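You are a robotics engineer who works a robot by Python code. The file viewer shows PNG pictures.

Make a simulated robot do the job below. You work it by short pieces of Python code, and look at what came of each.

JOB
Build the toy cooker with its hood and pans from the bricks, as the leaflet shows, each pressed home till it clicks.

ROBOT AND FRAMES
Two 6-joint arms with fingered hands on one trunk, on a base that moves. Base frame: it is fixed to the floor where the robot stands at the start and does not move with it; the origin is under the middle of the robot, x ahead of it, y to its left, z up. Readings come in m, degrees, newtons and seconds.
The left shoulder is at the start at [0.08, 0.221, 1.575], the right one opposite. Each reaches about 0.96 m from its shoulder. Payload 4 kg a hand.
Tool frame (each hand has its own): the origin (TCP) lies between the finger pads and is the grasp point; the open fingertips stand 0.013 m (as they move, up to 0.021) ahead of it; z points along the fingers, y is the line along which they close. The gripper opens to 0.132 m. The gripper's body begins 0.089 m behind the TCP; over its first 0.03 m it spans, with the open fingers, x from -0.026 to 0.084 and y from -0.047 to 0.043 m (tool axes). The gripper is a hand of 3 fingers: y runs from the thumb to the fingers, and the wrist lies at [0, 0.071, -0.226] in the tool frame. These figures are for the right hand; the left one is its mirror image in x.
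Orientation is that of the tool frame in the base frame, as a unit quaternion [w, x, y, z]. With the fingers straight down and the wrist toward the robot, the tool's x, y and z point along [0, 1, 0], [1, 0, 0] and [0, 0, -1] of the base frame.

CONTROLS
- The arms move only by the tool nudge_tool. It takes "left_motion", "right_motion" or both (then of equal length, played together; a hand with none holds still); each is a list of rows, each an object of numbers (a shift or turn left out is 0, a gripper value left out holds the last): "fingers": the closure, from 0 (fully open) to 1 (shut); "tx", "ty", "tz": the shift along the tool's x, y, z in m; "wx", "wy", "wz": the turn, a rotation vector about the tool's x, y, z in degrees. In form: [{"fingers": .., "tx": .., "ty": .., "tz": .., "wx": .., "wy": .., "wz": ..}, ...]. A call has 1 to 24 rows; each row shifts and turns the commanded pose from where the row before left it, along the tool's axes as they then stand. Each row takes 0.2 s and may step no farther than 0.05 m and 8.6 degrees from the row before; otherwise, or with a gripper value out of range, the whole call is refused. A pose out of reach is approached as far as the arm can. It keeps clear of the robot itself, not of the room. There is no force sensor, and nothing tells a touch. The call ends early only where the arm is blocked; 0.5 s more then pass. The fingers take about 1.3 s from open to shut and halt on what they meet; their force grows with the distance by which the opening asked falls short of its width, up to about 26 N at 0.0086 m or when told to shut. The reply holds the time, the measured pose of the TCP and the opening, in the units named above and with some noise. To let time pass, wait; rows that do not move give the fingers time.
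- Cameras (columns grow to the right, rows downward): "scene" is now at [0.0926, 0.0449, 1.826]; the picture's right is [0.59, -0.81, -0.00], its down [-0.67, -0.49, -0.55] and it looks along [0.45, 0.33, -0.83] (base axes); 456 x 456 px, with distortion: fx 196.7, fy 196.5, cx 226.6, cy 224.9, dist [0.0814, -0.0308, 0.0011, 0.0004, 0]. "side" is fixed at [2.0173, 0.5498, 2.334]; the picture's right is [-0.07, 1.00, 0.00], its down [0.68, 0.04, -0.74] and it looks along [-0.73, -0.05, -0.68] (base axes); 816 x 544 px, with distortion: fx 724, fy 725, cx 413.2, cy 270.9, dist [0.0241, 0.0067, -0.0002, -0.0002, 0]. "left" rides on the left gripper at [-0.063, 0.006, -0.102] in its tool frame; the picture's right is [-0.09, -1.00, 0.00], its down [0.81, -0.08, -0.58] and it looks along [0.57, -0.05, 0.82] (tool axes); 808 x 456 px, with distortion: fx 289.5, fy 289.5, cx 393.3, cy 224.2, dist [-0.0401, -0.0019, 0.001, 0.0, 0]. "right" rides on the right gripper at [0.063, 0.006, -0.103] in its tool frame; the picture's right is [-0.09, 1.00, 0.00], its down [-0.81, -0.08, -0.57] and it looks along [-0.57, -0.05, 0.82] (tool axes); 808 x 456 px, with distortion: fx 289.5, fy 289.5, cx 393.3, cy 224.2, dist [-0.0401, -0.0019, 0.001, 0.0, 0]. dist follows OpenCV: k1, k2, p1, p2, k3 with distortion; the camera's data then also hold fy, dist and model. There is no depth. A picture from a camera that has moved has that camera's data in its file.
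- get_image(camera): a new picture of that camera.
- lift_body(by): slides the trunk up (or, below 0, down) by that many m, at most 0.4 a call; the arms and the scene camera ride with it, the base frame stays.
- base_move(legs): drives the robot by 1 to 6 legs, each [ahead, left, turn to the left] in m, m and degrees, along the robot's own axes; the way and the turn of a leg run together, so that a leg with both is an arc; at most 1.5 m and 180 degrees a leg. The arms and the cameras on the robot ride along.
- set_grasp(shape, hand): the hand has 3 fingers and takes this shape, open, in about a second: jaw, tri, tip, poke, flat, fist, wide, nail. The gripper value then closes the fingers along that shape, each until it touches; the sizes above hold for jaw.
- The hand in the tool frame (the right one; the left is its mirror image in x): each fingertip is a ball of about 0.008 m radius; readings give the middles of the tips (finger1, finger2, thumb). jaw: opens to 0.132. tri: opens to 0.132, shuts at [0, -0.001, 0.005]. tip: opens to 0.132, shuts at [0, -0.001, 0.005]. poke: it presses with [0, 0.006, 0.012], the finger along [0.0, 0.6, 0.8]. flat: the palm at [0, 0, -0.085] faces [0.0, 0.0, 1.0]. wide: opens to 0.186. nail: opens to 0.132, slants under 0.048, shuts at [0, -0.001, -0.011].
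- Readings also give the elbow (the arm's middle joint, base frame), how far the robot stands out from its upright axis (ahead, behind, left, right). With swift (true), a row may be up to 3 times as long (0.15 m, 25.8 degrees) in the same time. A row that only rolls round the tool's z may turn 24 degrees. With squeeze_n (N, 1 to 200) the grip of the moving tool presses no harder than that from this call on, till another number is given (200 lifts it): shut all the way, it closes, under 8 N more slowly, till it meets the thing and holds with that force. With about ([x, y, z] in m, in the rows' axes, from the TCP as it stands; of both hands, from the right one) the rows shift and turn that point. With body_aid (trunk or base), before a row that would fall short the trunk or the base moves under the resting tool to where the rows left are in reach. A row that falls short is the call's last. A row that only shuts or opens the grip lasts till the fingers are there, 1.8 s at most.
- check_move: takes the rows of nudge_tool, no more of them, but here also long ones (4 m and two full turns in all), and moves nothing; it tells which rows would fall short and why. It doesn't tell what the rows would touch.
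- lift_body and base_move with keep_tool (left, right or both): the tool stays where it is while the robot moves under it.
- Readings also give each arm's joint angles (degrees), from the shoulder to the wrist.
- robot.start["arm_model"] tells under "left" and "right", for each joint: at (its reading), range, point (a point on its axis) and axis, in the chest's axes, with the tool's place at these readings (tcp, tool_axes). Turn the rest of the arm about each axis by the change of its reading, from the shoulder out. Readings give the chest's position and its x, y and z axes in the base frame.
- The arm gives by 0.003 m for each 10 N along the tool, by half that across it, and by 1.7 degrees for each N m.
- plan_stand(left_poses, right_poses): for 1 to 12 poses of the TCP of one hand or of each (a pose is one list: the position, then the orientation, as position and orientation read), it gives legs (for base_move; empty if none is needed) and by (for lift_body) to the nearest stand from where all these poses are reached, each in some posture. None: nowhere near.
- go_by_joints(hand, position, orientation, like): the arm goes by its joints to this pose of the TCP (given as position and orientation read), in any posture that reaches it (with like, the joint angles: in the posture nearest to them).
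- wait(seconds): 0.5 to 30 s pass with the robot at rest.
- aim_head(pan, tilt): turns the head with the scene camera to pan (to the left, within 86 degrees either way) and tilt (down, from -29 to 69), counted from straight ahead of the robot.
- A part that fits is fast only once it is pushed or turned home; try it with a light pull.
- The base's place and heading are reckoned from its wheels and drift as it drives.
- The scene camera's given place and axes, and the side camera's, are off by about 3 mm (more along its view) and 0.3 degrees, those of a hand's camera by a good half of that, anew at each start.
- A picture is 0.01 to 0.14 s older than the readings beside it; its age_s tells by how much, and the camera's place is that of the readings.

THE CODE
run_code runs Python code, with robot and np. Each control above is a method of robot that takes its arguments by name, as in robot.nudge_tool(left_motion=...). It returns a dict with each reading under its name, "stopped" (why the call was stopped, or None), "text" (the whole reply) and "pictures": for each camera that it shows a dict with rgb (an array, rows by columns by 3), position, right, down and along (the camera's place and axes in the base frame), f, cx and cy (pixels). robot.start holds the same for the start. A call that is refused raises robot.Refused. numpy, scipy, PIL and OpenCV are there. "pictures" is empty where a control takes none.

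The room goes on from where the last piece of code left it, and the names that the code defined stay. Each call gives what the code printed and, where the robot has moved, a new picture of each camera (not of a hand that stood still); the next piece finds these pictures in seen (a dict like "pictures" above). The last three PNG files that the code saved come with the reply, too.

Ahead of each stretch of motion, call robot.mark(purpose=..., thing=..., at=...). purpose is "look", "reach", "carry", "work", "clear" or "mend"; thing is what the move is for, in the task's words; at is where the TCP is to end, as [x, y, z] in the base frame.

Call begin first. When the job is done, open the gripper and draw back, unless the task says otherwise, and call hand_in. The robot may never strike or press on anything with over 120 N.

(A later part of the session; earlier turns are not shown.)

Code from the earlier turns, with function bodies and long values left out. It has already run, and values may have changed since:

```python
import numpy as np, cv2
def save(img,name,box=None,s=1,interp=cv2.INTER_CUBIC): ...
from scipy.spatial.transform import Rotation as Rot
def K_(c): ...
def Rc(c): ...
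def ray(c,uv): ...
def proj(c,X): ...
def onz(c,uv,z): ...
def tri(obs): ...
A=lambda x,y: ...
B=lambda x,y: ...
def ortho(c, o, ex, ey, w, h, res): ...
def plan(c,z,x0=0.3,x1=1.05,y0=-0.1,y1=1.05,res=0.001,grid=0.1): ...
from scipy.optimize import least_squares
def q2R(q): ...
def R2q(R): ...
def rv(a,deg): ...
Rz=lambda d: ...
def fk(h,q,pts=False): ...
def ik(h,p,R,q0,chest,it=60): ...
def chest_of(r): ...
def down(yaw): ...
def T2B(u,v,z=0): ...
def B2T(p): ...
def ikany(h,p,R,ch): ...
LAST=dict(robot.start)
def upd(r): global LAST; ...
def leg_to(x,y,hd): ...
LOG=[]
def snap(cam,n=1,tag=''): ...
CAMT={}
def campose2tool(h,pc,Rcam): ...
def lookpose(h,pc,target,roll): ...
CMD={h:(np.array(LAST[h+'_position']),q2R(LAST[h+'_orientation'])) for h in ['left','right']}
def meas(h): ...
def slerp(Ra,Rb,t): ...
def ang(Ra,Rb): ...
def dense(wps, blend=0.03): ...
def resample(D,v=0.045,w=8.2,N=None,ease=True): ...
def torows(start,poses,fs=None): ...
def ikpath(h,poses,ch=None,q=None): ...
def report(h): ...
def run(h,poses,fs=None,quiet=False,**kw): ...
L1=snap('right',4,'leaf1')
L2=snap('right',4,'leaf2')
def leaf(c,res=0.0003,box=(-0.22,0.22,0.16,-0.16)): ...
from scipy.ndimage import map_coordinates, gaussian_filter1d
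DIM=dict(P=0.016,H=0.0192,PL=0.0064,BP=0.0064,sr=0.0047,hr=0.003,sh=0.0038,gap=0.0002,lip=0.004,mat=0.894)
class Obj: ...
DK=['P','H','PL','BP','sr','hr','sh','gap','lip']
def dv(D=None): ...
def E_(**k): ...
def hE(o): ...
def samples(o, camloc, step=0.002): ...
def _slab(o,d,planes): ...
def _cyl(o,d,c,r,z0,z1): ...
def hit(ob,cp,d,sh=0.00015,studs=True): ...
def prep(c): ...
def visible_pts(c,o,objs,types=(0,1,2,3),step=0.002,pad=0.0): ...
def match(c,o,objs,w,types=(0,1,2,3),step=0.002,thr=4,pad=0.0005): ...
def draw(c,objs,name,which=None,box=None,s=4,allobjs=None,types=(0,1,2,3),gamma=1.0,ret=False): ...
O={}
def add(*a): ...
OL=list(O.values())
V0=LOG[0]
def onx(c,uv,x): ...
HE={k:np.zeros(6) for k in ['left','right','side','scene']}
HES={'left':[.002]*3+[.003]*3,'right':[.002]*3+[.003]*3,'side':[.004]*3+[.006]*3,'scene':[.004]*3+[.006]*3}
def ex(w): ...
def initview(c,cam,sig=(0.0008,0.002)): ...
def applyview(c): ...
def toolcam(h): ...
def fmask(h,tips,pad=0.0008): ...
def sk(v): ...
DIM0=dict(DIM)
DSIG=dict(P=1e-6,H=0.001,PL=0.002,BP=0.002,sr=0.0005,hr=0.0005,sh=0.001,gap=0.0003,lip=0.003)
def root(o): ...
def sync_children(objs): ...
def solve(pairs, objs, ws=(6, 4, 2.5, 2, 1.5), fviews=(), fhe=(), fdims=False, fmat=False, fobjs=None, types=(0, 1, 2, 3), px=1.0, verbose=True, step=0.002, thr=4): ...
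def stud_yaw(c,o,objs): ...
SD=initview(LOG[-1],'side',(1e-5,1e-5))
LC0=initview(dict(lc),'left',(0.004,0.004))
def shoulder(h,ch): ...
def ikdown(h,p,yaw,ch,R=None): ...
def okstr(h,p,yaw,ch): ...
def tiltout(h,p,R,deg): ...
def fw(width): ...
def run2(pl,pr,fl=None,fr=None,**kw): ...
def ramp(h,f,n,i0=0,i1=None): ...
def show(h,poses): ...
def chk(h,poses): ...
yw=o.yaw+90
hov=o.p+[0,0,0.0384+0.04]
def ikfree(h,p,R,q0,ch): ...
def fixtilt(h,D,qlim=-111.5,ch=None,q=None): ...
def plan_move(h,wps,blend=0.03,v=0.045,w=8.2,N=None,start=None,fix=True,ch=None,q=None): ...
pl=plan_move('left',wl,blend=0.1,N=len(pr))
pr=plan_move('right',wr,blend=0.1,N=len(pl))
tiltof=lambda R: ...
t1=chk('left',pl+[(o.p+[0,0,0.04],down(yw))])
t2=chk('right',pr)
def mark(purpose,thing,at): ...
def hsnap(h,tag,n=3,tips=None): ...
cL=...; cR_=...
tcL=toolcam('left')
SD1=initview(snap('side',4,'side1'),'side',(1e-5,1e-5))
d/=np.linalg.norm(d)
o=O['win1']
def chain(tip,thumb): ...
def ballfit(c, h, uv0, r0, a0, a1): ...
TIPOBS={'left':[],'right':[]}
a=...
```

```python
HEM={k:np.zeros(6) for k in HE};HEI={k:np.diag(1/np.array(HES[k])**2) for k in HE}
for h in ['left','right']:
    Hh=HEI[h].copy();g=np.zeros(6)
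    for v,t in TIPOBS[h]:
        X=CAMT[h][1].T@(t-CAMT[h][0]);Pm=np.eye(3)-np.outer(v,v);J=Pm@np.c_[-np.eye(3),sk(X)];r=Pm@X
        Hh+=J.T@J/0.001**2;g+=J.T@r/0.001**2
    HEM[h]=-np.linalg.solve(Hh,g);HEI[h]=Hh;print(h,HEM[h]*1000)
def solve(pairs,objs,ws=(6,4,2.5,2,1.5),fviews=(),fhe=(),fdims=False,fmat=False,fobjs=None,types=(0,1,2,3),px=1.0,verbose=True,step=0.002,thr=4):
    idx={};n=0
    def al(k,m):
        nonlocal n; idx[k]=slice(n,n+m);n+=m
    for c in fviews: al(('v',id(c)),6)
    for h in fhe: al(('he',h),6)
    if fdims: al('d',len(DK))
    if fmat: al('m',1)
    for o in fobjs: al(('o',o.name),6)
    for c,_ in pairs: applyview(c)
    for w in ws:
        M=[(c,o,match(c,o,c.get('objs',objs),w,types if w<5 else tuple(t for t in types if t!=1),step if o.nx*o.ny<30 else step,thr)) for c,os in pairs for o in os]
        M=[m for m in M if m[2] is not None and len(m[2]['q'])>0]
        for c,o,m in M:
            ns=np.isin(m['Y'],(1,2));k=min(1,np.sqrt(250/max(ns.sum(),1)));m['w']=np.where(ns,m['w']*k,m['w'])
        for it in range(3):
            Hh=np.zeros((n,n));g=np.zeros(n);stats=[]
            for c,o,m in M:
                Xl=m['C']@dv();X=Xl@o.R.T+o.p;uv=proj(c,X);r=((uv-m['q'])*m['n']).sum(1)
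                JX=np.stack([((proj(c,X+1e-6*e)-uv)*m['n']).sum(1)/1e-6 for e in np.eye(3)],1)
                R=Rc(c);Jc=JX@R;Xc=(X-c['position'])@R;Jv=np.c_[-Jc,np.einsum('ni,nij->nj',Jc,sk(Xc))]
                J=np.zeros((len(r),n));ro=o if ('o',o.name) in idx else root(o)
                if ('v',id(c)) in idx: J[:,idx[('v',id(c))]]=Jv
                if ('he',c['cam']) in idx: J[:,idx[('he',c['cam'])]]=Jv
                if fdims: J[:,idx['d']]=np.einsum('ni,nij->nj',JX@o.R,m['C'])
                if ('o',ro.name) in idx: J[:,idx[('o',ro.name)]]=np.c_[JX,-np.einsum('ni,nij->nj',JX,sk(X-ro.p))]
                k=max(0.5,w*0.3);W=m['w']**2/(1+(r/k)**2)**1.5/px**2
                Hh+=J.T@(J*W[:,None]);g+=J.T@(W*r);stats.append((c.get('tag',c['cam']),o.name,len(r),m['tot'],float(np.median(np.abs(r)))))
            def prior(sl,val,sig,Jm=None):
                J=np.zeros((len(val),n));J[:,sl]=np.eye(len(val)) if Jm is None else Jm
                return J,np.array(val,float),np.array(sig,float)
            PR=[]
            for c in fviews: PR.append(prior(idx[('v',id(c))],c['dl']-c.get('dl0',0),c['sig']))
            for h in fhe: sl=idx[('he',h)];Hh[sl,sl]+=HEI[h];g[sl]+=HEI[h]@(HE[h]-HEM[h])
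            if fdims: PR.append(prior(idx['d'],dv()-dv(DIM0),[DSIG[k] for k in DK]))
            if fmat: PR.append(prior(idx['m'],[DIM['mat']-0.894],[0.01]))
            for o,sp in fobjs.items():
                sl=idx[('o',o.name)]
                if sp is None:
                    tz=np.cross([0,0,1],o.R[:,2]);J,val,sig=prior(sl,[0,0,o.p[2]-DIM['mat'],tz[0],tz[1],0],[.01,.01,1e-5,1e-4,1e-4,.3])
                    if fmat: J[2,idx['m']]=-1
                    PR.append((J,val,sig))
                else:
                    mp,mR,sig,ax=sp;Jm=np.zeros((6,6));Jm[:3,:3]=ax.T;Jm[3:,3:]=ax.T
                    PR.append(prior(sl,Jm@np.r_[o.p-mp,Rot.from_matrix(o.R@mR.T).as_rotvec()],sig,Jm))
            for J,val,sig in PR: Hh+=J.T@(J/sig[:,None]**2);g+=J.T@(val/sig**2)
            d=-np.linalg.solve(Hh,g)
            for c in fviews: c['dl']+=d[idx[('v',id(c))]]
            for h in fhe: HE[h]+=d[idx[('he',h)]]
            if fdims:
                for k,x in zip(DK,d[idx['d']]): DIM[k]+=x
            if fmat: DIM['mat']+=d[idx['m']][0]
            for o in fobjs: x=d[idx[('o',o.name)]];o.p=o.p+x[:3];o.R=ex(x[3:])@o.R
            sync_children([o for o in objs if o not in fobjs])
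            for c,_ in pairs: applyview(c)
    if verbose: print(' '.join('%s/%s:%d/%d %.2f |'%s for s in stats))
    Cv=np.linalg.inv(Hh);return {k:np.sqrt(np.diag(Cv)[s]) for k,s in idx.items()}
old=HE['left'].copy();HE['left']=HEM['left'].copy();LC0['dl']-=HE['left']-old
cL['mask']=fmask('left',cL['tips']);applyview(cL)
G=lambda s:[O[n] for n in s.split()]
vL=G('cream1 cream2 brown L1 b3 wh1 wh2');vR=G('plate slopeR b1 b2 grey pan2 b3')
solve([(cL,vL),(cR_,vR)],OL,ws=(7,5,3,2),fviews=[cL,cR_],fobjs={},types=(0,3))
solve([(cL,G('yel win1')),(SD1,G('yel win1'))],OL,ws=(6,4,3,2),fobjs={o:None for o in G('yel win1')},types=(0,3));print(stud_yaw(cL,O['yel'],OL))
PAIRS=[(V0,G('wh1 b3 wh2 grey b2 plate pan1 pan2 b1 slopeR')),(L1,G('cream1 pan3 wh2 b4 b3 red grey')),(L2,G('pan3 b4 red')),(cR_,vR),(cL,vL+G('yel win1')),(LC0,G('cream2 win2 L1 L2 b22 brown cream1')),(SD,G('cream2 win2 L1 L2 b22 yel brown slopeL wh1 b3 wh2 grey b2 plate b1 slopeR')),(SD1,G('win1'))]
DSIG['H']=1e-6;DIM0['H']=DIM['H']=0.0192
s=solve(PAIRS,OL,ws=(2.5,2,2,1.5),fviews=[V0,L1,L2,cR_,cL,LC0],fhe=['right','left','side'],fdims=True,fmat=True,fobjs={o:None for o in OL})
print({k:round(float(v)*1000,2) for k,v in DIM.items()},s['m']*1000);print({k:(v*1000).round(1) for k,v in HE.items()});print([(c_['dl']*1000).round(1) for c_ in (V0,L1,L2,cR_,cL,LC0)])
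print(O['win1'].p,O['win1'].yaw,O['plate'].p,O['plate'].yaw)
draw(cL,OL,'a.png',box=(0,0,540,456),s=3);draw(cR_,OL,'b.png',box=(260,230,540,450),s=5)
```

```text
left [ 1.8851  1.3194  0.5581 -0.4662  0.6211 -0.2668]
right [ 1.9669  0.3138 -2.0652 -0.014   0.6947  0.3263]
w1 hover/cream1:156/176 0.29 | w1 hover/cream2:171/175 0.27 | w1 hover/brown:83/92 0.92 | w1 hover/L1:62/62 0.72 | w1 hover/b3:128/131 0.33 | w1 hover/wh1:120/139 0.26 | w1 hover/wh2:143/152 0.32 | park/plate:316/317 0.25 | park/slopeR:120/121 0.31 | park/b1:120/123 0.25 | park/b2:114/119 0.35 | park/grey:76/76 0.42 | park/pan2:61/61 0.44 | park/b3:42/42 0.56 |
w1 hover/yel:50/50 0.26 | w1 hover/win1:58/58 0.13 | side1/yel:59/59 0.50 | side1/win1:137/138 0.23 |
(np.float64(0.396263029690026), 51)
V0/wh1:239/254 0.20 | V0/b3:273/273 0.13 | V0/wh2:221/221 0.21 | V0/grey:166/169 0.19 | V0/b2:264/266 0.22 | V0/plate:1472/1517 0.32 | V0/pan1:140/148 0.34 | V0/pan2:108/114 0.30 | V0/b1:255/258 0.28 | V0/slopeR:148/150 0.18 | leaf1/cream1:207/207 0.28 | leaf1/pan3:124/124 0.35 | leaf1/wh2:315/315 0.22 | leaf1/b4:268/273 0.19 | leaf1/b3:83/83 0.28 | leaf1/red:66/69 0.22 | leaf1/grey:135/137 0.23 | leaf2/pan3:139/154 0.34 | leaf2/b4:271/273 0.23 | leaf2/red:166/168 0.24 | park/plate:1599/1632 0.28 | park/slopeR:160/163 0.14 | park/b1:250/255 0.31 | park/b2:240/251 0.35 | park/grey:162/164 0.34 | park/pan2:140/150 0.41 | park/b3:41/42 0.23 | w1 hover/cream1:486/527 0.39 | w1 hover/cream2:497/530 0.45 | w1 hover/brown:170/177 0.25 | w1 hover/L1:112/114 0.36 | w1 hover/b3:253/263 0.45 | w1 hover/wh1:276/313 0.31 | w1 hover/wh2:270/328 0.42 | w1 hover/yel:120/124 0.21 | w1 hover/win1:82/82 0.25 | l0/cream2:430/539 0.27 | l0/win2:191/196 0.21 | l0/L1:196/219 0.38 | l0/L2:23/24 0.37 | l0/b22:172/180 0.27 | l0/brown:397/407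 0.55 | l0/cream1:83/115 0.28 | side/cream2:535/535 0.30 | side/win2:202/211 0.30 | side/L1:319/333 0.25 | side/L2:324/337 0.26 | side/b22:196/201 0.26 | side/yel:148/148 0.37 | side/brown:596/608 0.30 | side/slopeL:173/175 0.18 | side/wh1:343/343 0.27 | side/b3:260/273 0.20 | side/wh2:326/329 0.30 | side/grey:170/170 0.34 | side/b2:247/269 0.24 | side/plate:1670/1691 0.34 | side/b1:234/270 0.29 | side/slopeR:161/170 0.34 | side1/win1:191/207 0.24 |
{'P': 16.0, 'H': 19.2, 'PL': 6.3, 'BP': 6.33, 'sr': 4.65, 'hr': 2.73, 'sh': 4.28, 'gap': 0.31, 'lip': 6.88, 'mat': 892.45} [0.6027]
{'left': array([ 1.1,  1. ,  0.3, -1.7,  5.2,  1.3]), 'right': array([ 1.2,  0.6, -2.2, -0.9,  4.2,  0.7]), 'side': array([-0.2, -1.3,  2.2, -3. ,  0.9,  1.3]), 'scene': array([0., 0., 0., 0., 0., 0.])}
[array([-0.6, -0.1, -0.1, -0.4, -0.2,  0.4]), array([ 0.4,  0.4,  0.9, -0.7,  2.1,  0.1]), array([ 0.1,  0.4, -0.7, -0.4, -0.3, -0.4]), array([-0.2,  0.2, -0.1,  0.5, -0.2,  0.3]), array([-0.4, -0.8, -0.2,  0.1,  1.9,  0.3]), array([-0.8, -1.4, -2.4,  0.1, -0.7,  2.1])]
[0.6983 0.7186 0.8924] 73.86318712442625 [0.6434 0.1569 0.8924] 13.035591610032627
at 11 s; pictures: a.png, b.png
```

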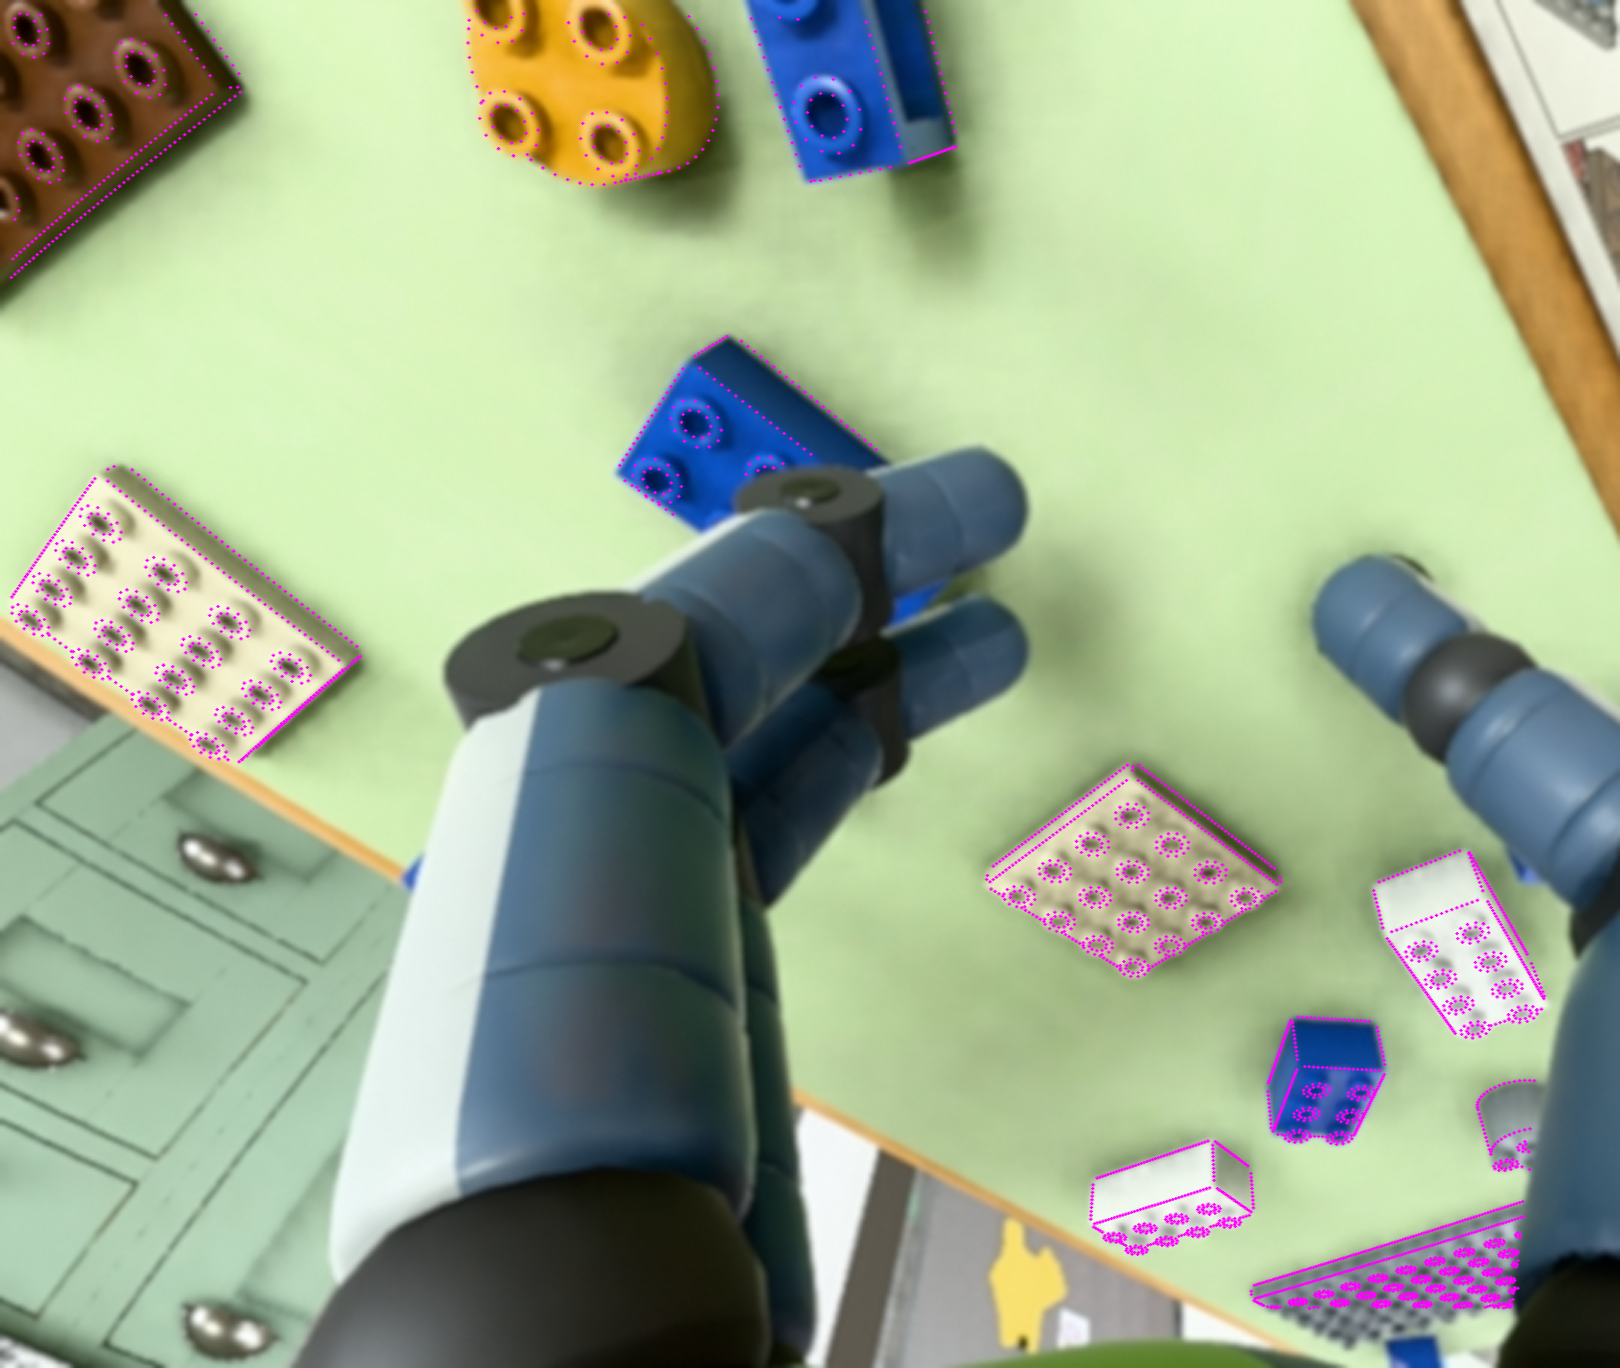

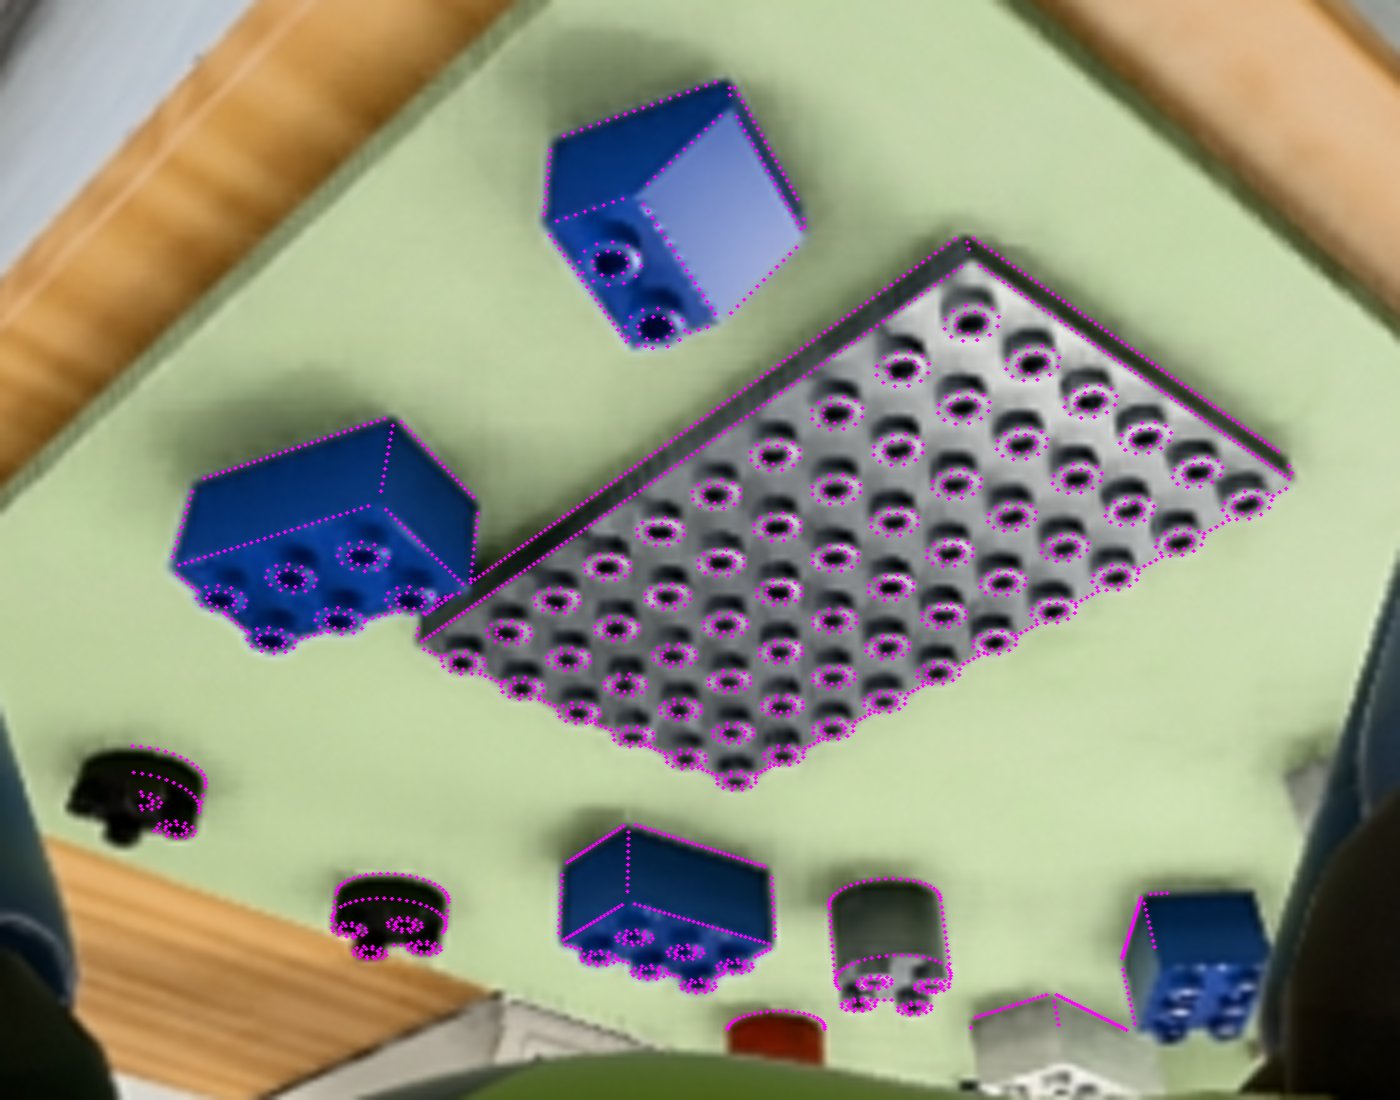

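```python
DIM.update(PL=0.0064,BP=0.0064,sh=0.0043)
for c_,h in((cL,'left'),(cR_,'right')):
    p,R=c_['meas'];print(R.T@(c_['p0']-p)-CAMT[h][0],Rot.from_matrix(CAMT[h][1].T@R.T@c_['R0']).as_rotvec())
def truepose(c):
    tc=toolcam(c['cam']);R=Rc(c)@Rc(tc).T;return c['position']-R@tc['position'],R
def sync(c,verbose=True):
    h=c['cam'];p,R=truepose(c)
    if verbose: print('true-cmd mm',((p-CMD[h][0])*1000).round(2),'deg',np.degrees(Rot.from_matrix(R@CMD[h][1].T).as_rotvec()).round(2),'| true-meas',((p-c['meas'][0])*1000).round(2))
    CMD[h]=(p,R)
sync(cL);sync(cR_)
o=O['win1'];g=o.p+[0,0,0.0402];yw=o.yaw+90
pl=plan_move('left',[(g+[0,0,0.036],down(yw)),(g+[0,0,0.024],down(yw))],blend=0.015,v=0.035);show('left',pl)
mark('mend','first window brick, found 9 cm from where it stood',g)
run('left',pl,ramp('left',fw(0.031),len(pl)))
c=hsnap('left','w1 pre')
solve([(c,G('yel L1 cream1 cream2 brown')+[o])],OL,ws=(4,3,2,1.5),fviews=[c],fobjs={o:None});print(o.p,o.yaw,c['dl']*1000);sync(c)
draw(c,OL,'a.png',box=(150,0,600,330),s=3)
```

```text
[ 0.0025 -0.0001 -0.0012] [-0.0017  0.0002 -0.0029]
[ 0.0005  0.001  -0.0001] [-0.001  -0.0044  0.0006]
true-cmd mm [-1.95 -5.15  3.97] deg [-0.17 -0.29 -0.1 ] | true-meas [-1.04 -1.63  1.01]
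true-cmd mm [-2.67 -1.45 -0.48] deg [ 0.23 -0.25 -0.35] | true-meas [-0.47 -0.25  0.32]
left 4 rows; max err 0.0000 q4 min 56 q6 min -63.8 q7 [121. 122.] bad rows [] z min 0.957
left t=12.7 pos [0.6975 0.719  0.9563] err mm [-0.8  0.4 -0.3] rot err [-0.07  0.09  0.29] grip 0.0311 q [17.9, 26.1, 0.0, 58.3, 32.6, -58.5, 123.4] chest z 1.5748 stopped None
w1 pre/yel:29/64 0.82 | w1 pre/L1:182/189 0.66 | w1 pre/cream1:493/517 0.44 | w1 pre/cream2:337/494 0.66 | w1 pre/brown:408/531 0.67 | w1 pre/win1:179/186 0.16 |
[0.6992 0.7199 0.8924] 73.89841106206987 [-0.1121  0.6127 -1.2744 -0.2577  0.9202  2.7738]
true-cmd mm [-0.11  1.43  2.28] deg [ 0.04 -0.01  0.21] | true-meas [0.71 1.07 2.63]
at 13 s; pictures: scene, left, side, a.png
```

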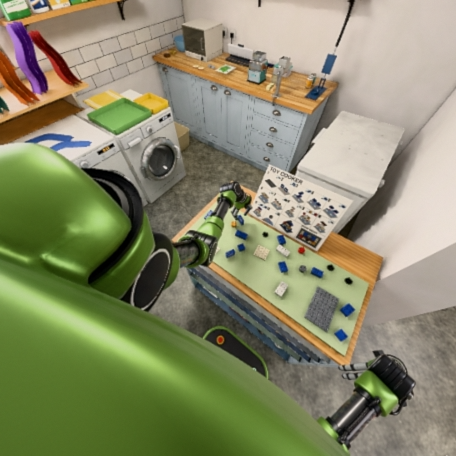

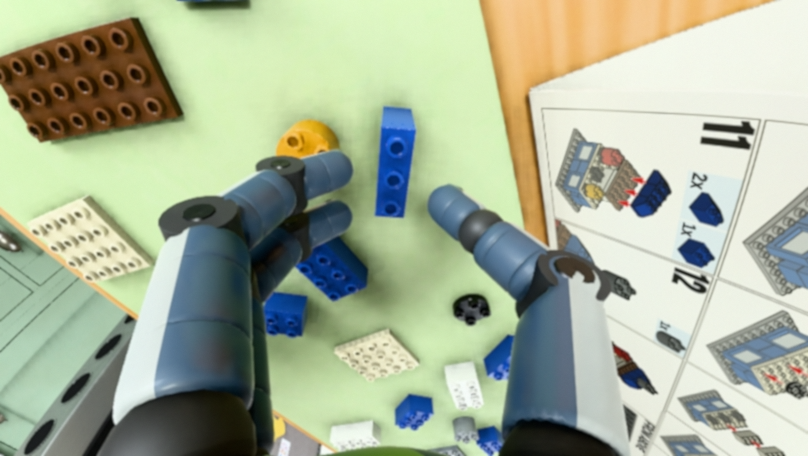

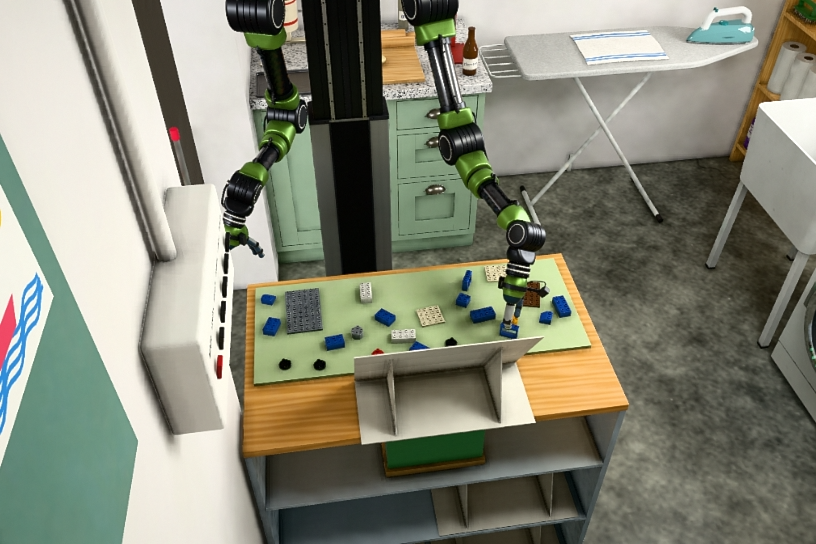

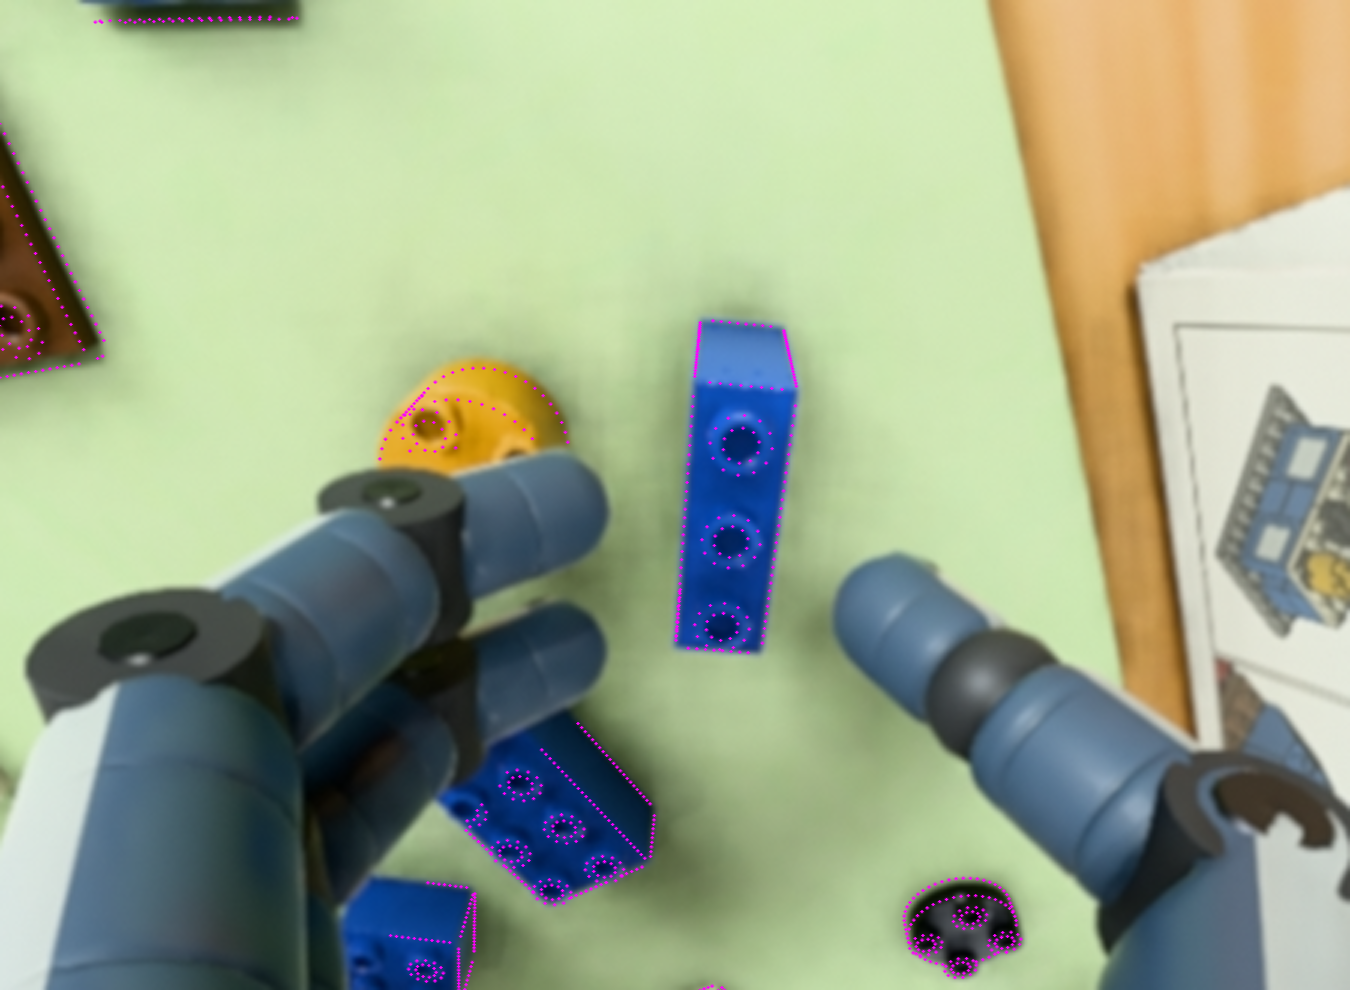

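```python
S=[]
for h in ['left','right']:
    c0=robot.start['pictures'][h];R=q2R(robot.start[h+'_orientation']);S.append((h,R.T@(c0['position']-np.array(robot.start[h+'_position'])),R.T@Rc(c0)))
for c_ in LOG:
    if 'meas' in c_: p,R=c_['meas'];S.append((c_['cam'],R.T@(c_['p0']-p),R.T@c_['R0']))
Mx=np.diag([-1,1,1.]);mir=lambda R: Mx@R@Mx
for s_ in S: print(s_[0],s_[1],s_[2][:,2],s_[2][:,0])
Rr=Rot.from_matrix([R if h=='right' else mir(R) for h,_,R in S]).mean().as_matrix()
CAMT={'right':(np.array([0.063,0.006,-0.1027]),Rr),'left':(np.array([-0.063,0.006,-0.1022]),mir(Rr))}
print(Rr.T)
def he_prior():
    for h in ['left','right']:
        Hh=np.diag(1/np.array(HES[h])**2);g=np.zeros(6)
        for v,t in TIPOBS[h]:
            X=CAMT[h][1].T@(t-CAMT[h][0]);Pm=np.eye(3)-np.outer(v,v);J=Pm@np.c_[-np.eye(3),sk(X)];r=Pm@X
            Hh+=J.T@J/0.001**2;g+=J.T@r/0.001**2
        HEM[h]=-np.linalg.solve(Hh,g);HEI[h]=Hh;print(h,HEM[h]*1000)
he_prior()
cP=c
PAIRS.append((cP,G('yel L1 cream1 cream2 brown win1 b22 pan3 wh2 b3')))
FV=[V0,L1,L2,cR_,cL,LC0,cP]
s=solve(PAIRS,OL,ws=(3,2.5,2,1.5),fviews=FV,fhe=['right','left','side'],fmat=True,fobjs={o:None for o in OL},verbose=True)
print(DIM['mat'],s['m']*1000);print({k:(v*1000).round(1) for k,v in HE.items()});print([(c_['dl']*1000).round(1) for c_ in FV])
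print(O['win1'].p,O['win1'].yaw);sync(cP);sync(cR_)
save(leaf(cP,0.00015,(-0.22,-0.02,0.03,-0.16)),'a.png')
```

```text
left [-0.0633  0.0067 -0.101 ] [ 0.5731 -0.0527  0.8178] [-0.0905 -0.9959 -0.0008]
right [ 0.0625  0.0053 -0.1017] [-0.5713 -0.0519  0.8191] [-0.0918  0.9958 -0.001 ]
left [-0.0608  0.0065 -0.1022] [ 0.5745 -0.0531  0.8168] [-0.0931 -0.9957  0.0007]
right [ 0.0631  0.0063 -0.1018] [-0.5717 -0.0563  0.8185] [-0.0948  0.9955  0.0023]
left [-0.064   0.0062 -0.1024] [ 0.5711 -0.052   0.8192] [-0.0909 -0.9959  0.0002]
[[-0.0922  0.9957  0.0002]
 [-0.8148 -0.0753 -0.5748]
 [-0.5723 -0.0532  0.8183]]
left [ 1.2777  0.5412  1.1459 -0.2723  0.4005 -0.0161]
right [ 1.5309  0.0598 -1.1743  0.0338  0.5455  0.3384]
V0/wh1:240/254 0.20 | V0/b3:273/273 0.14 | V0/wh2:221/221 0.23 | V0/grey:167/169 0.18 | V0/b2:264/266 0.22 | V0/plate:1468/1516 0.32 | V0/pan1:140/148 0.34 | V0/pan2:108/114 0.31 | V0/b1:255/258 0.27 | V0/slopeR:148/150 0.18 | leaf1/cream1:207/207 0.27 | leaf1/pan3:124/124 0.31 | leaf1/wh2:315/315 0.23 | leaf1/b4:267/273 0.18 | leaf1/b3:83/83 0.28 | leaf1/red:66/69 0.24 | leaf1/grey:134/135 0.25 | leaf2/pan3:141/154 0.35 | leaf2/b4:271/273 0.22 | leaf2/red:166/168 0.25 | park/plate:1596/1632 0.29 | park/slopeR:160/163 0.13 | park/b1:251/255 0.32 | park/b2:239/251 0.35 | park/grey:161/164 0.34 | park/pan2:140/150 0.41 | park/b3:41/42 0.23 | w1 hover/cream1:485/523 0.36 | w1 hover/cream2:501/530 0.41 | w1 hover/brown:167/177 0.32 | w1 hover/L1:114/116 0.43 | w1 hover/b3:249/263 0.41 | w1 hover/wh1:275/312 0.32 | w1 hover/wh2:271/328 0.40 | w1 hover/yel:120/124 0.23 | w1 hover/win1:64/82 0.72 | l0/cream2:419/535 0.26 | l0/win2:192/196 0.22 | l0/L1:196/219 0.42 | l0/L2:23/24 0.25 | l0/b22:171/179 0.26 | l0/brown:392/405 0.59 | l0/cream1:82/115 0.23 | side/cream2:535/535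 0.30 | side/win2:202/211 0.30 | side/L1:317/333 0.26 | side/L2:323/336 0.27 | side/b22:191/200 0.26 | side/yel:148/148 0.35 | side/brown:594/608 0.31 | side/slopeL:172/175 0.18 | side/wh1:343/343 0.27 | side/b3:257/273 0.19 | side/wh2:326/329 0.30 | side/grey:170/170 0.34 | side/b2:246/268 0.25 | side/plate:1672/1691 0.34 | side/b1:235/270 0.29 | side/slopeR:162/170 0.35 | side1/win1:190/207 0.30 | w1 pre/yel:38/65 0.95 | w1 pre/L1:182/188 0.45 | w1 pre/cream1:503/517 0.48 | w1 pre/cream2:339/494 0.70 | w1 pre/brown:394/533 0.72 | w1 pre/win1:182/188 0.25 | w1 pre/b22:106/112 0.40 | w1 pre/pan3:146/154 0.63 | w1 pre/wh2:308/333 0.42 | w1 pre/b3:219/255 0.40 |
0.8914410604461728 [0.5414]
{'left': array([ 0.7,  0.5,  0.8, -0.9,  5. ,  2.1]), 'right': array([ 0.9,  0.2, -1.5, -0.9,  4.1,  0.7]), 'side': array([ 2.3, -0.9,  2.7, -3.2, -0.2,  1.2]), 'scene': array([0., 0., 0., 0., 0., 0.])}
[array([-0.3, -0.4, -0.2, -0.2,  0.2,  0.2]), array([ 0.3,  0.3,  0.8, -0.7,  1.8,  0.4]), array([-0.2,  0.5, -0.8, -0.5, -0.6, -0.4]), array([0.1, 0.2, 0.1, 0.6, 0.3, 0.1]), array([ 0. , -1.1,  0.2, -1. ,  1.8, -0.8]), array([ 0.2, -1.1, -1.4,  0.1, -2.2,  0.5]), array([ 0. ,  0.9, -0.4,  0.8,  0.9,  1.8])]
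[0.6987 0.7195 0.8914] 73.77753809056296
true-cmd mm [-0.64 -0.32 -1.72] deg [ 0.01 -0.   -0.05] | true-meas [0.07 0.75 0.9 ]
true-cmd mm [ 0.4   0.31 -1.19] deg [-0.02  0.12  0.05] | true-meas [-0.07  0.06 -0.87]
at 13 s; pictures: a.png
```

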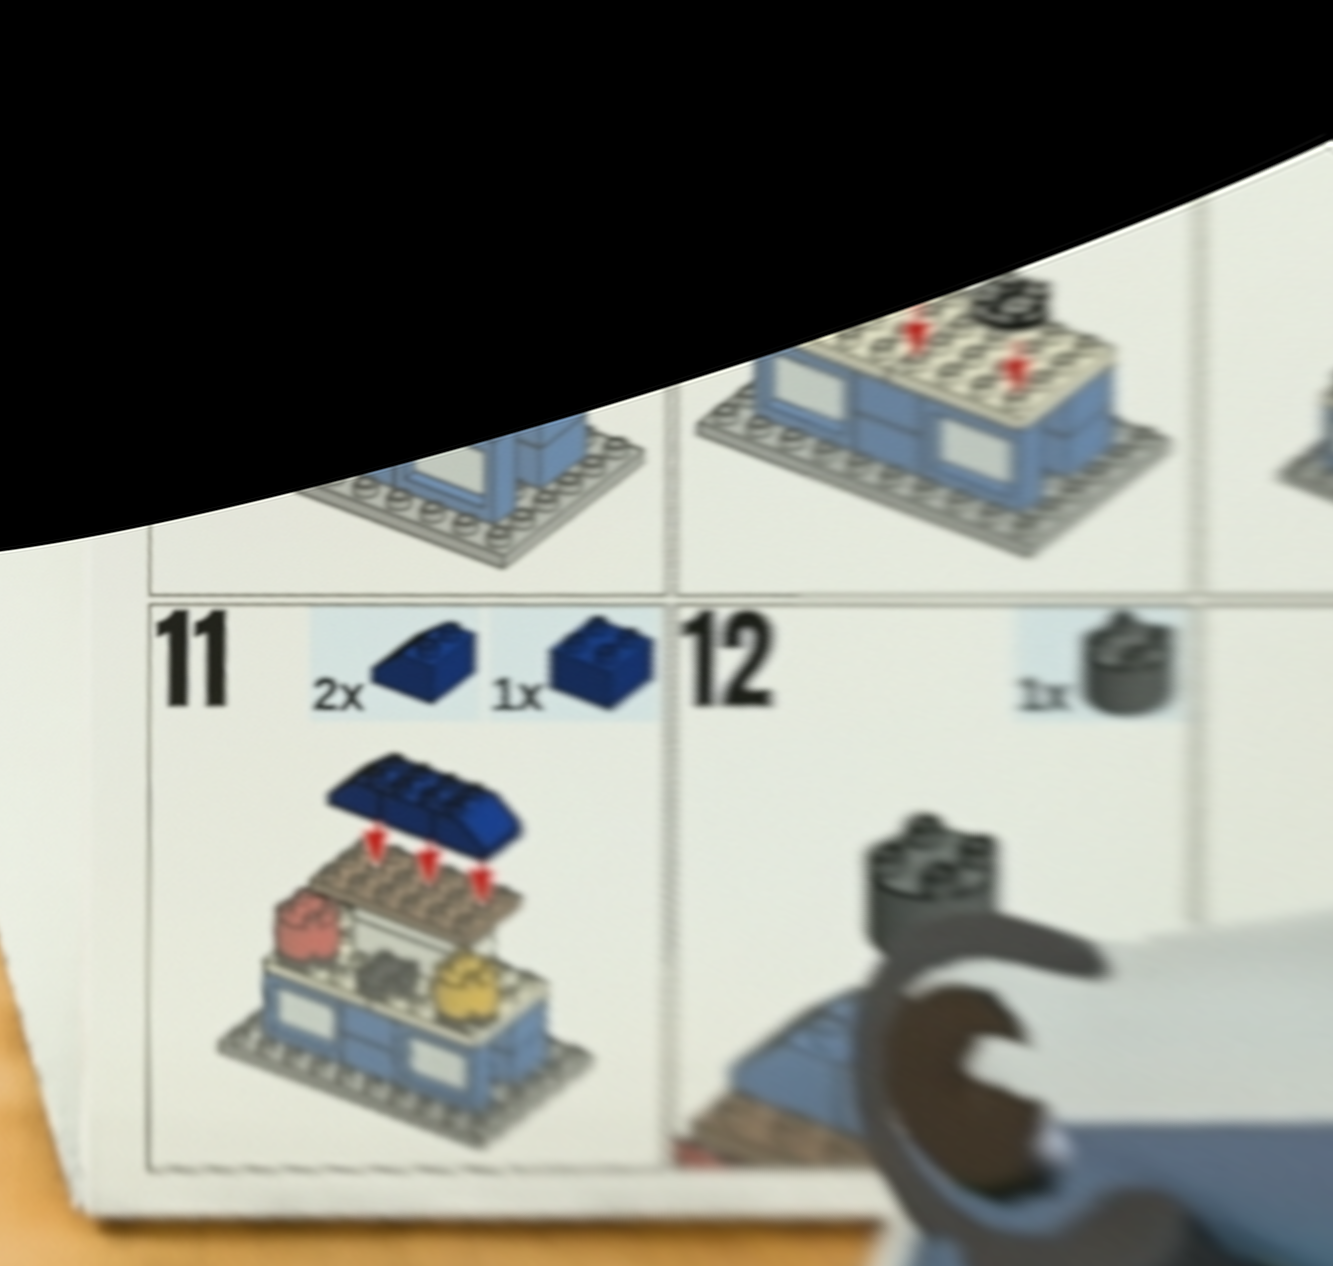

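```python
draw(cP,OL,'a.png',box=(0,0,430,300),s=4)
cQ=hsnap('left','w1 pre b')
d=np.abs(cQ['rgb'].astype(int)-cP['rgb'].astype(int)).sum(2);print(d.mean(),d.max(),cQ['p0']-cP['p0'])
draw(cL,OL,'b.png',box=(0,0,330,260),s=4)
```

```text
12.063390220601008 25 [0. 0. 0.]
at 13 s; pictures: a.png, b.png
```

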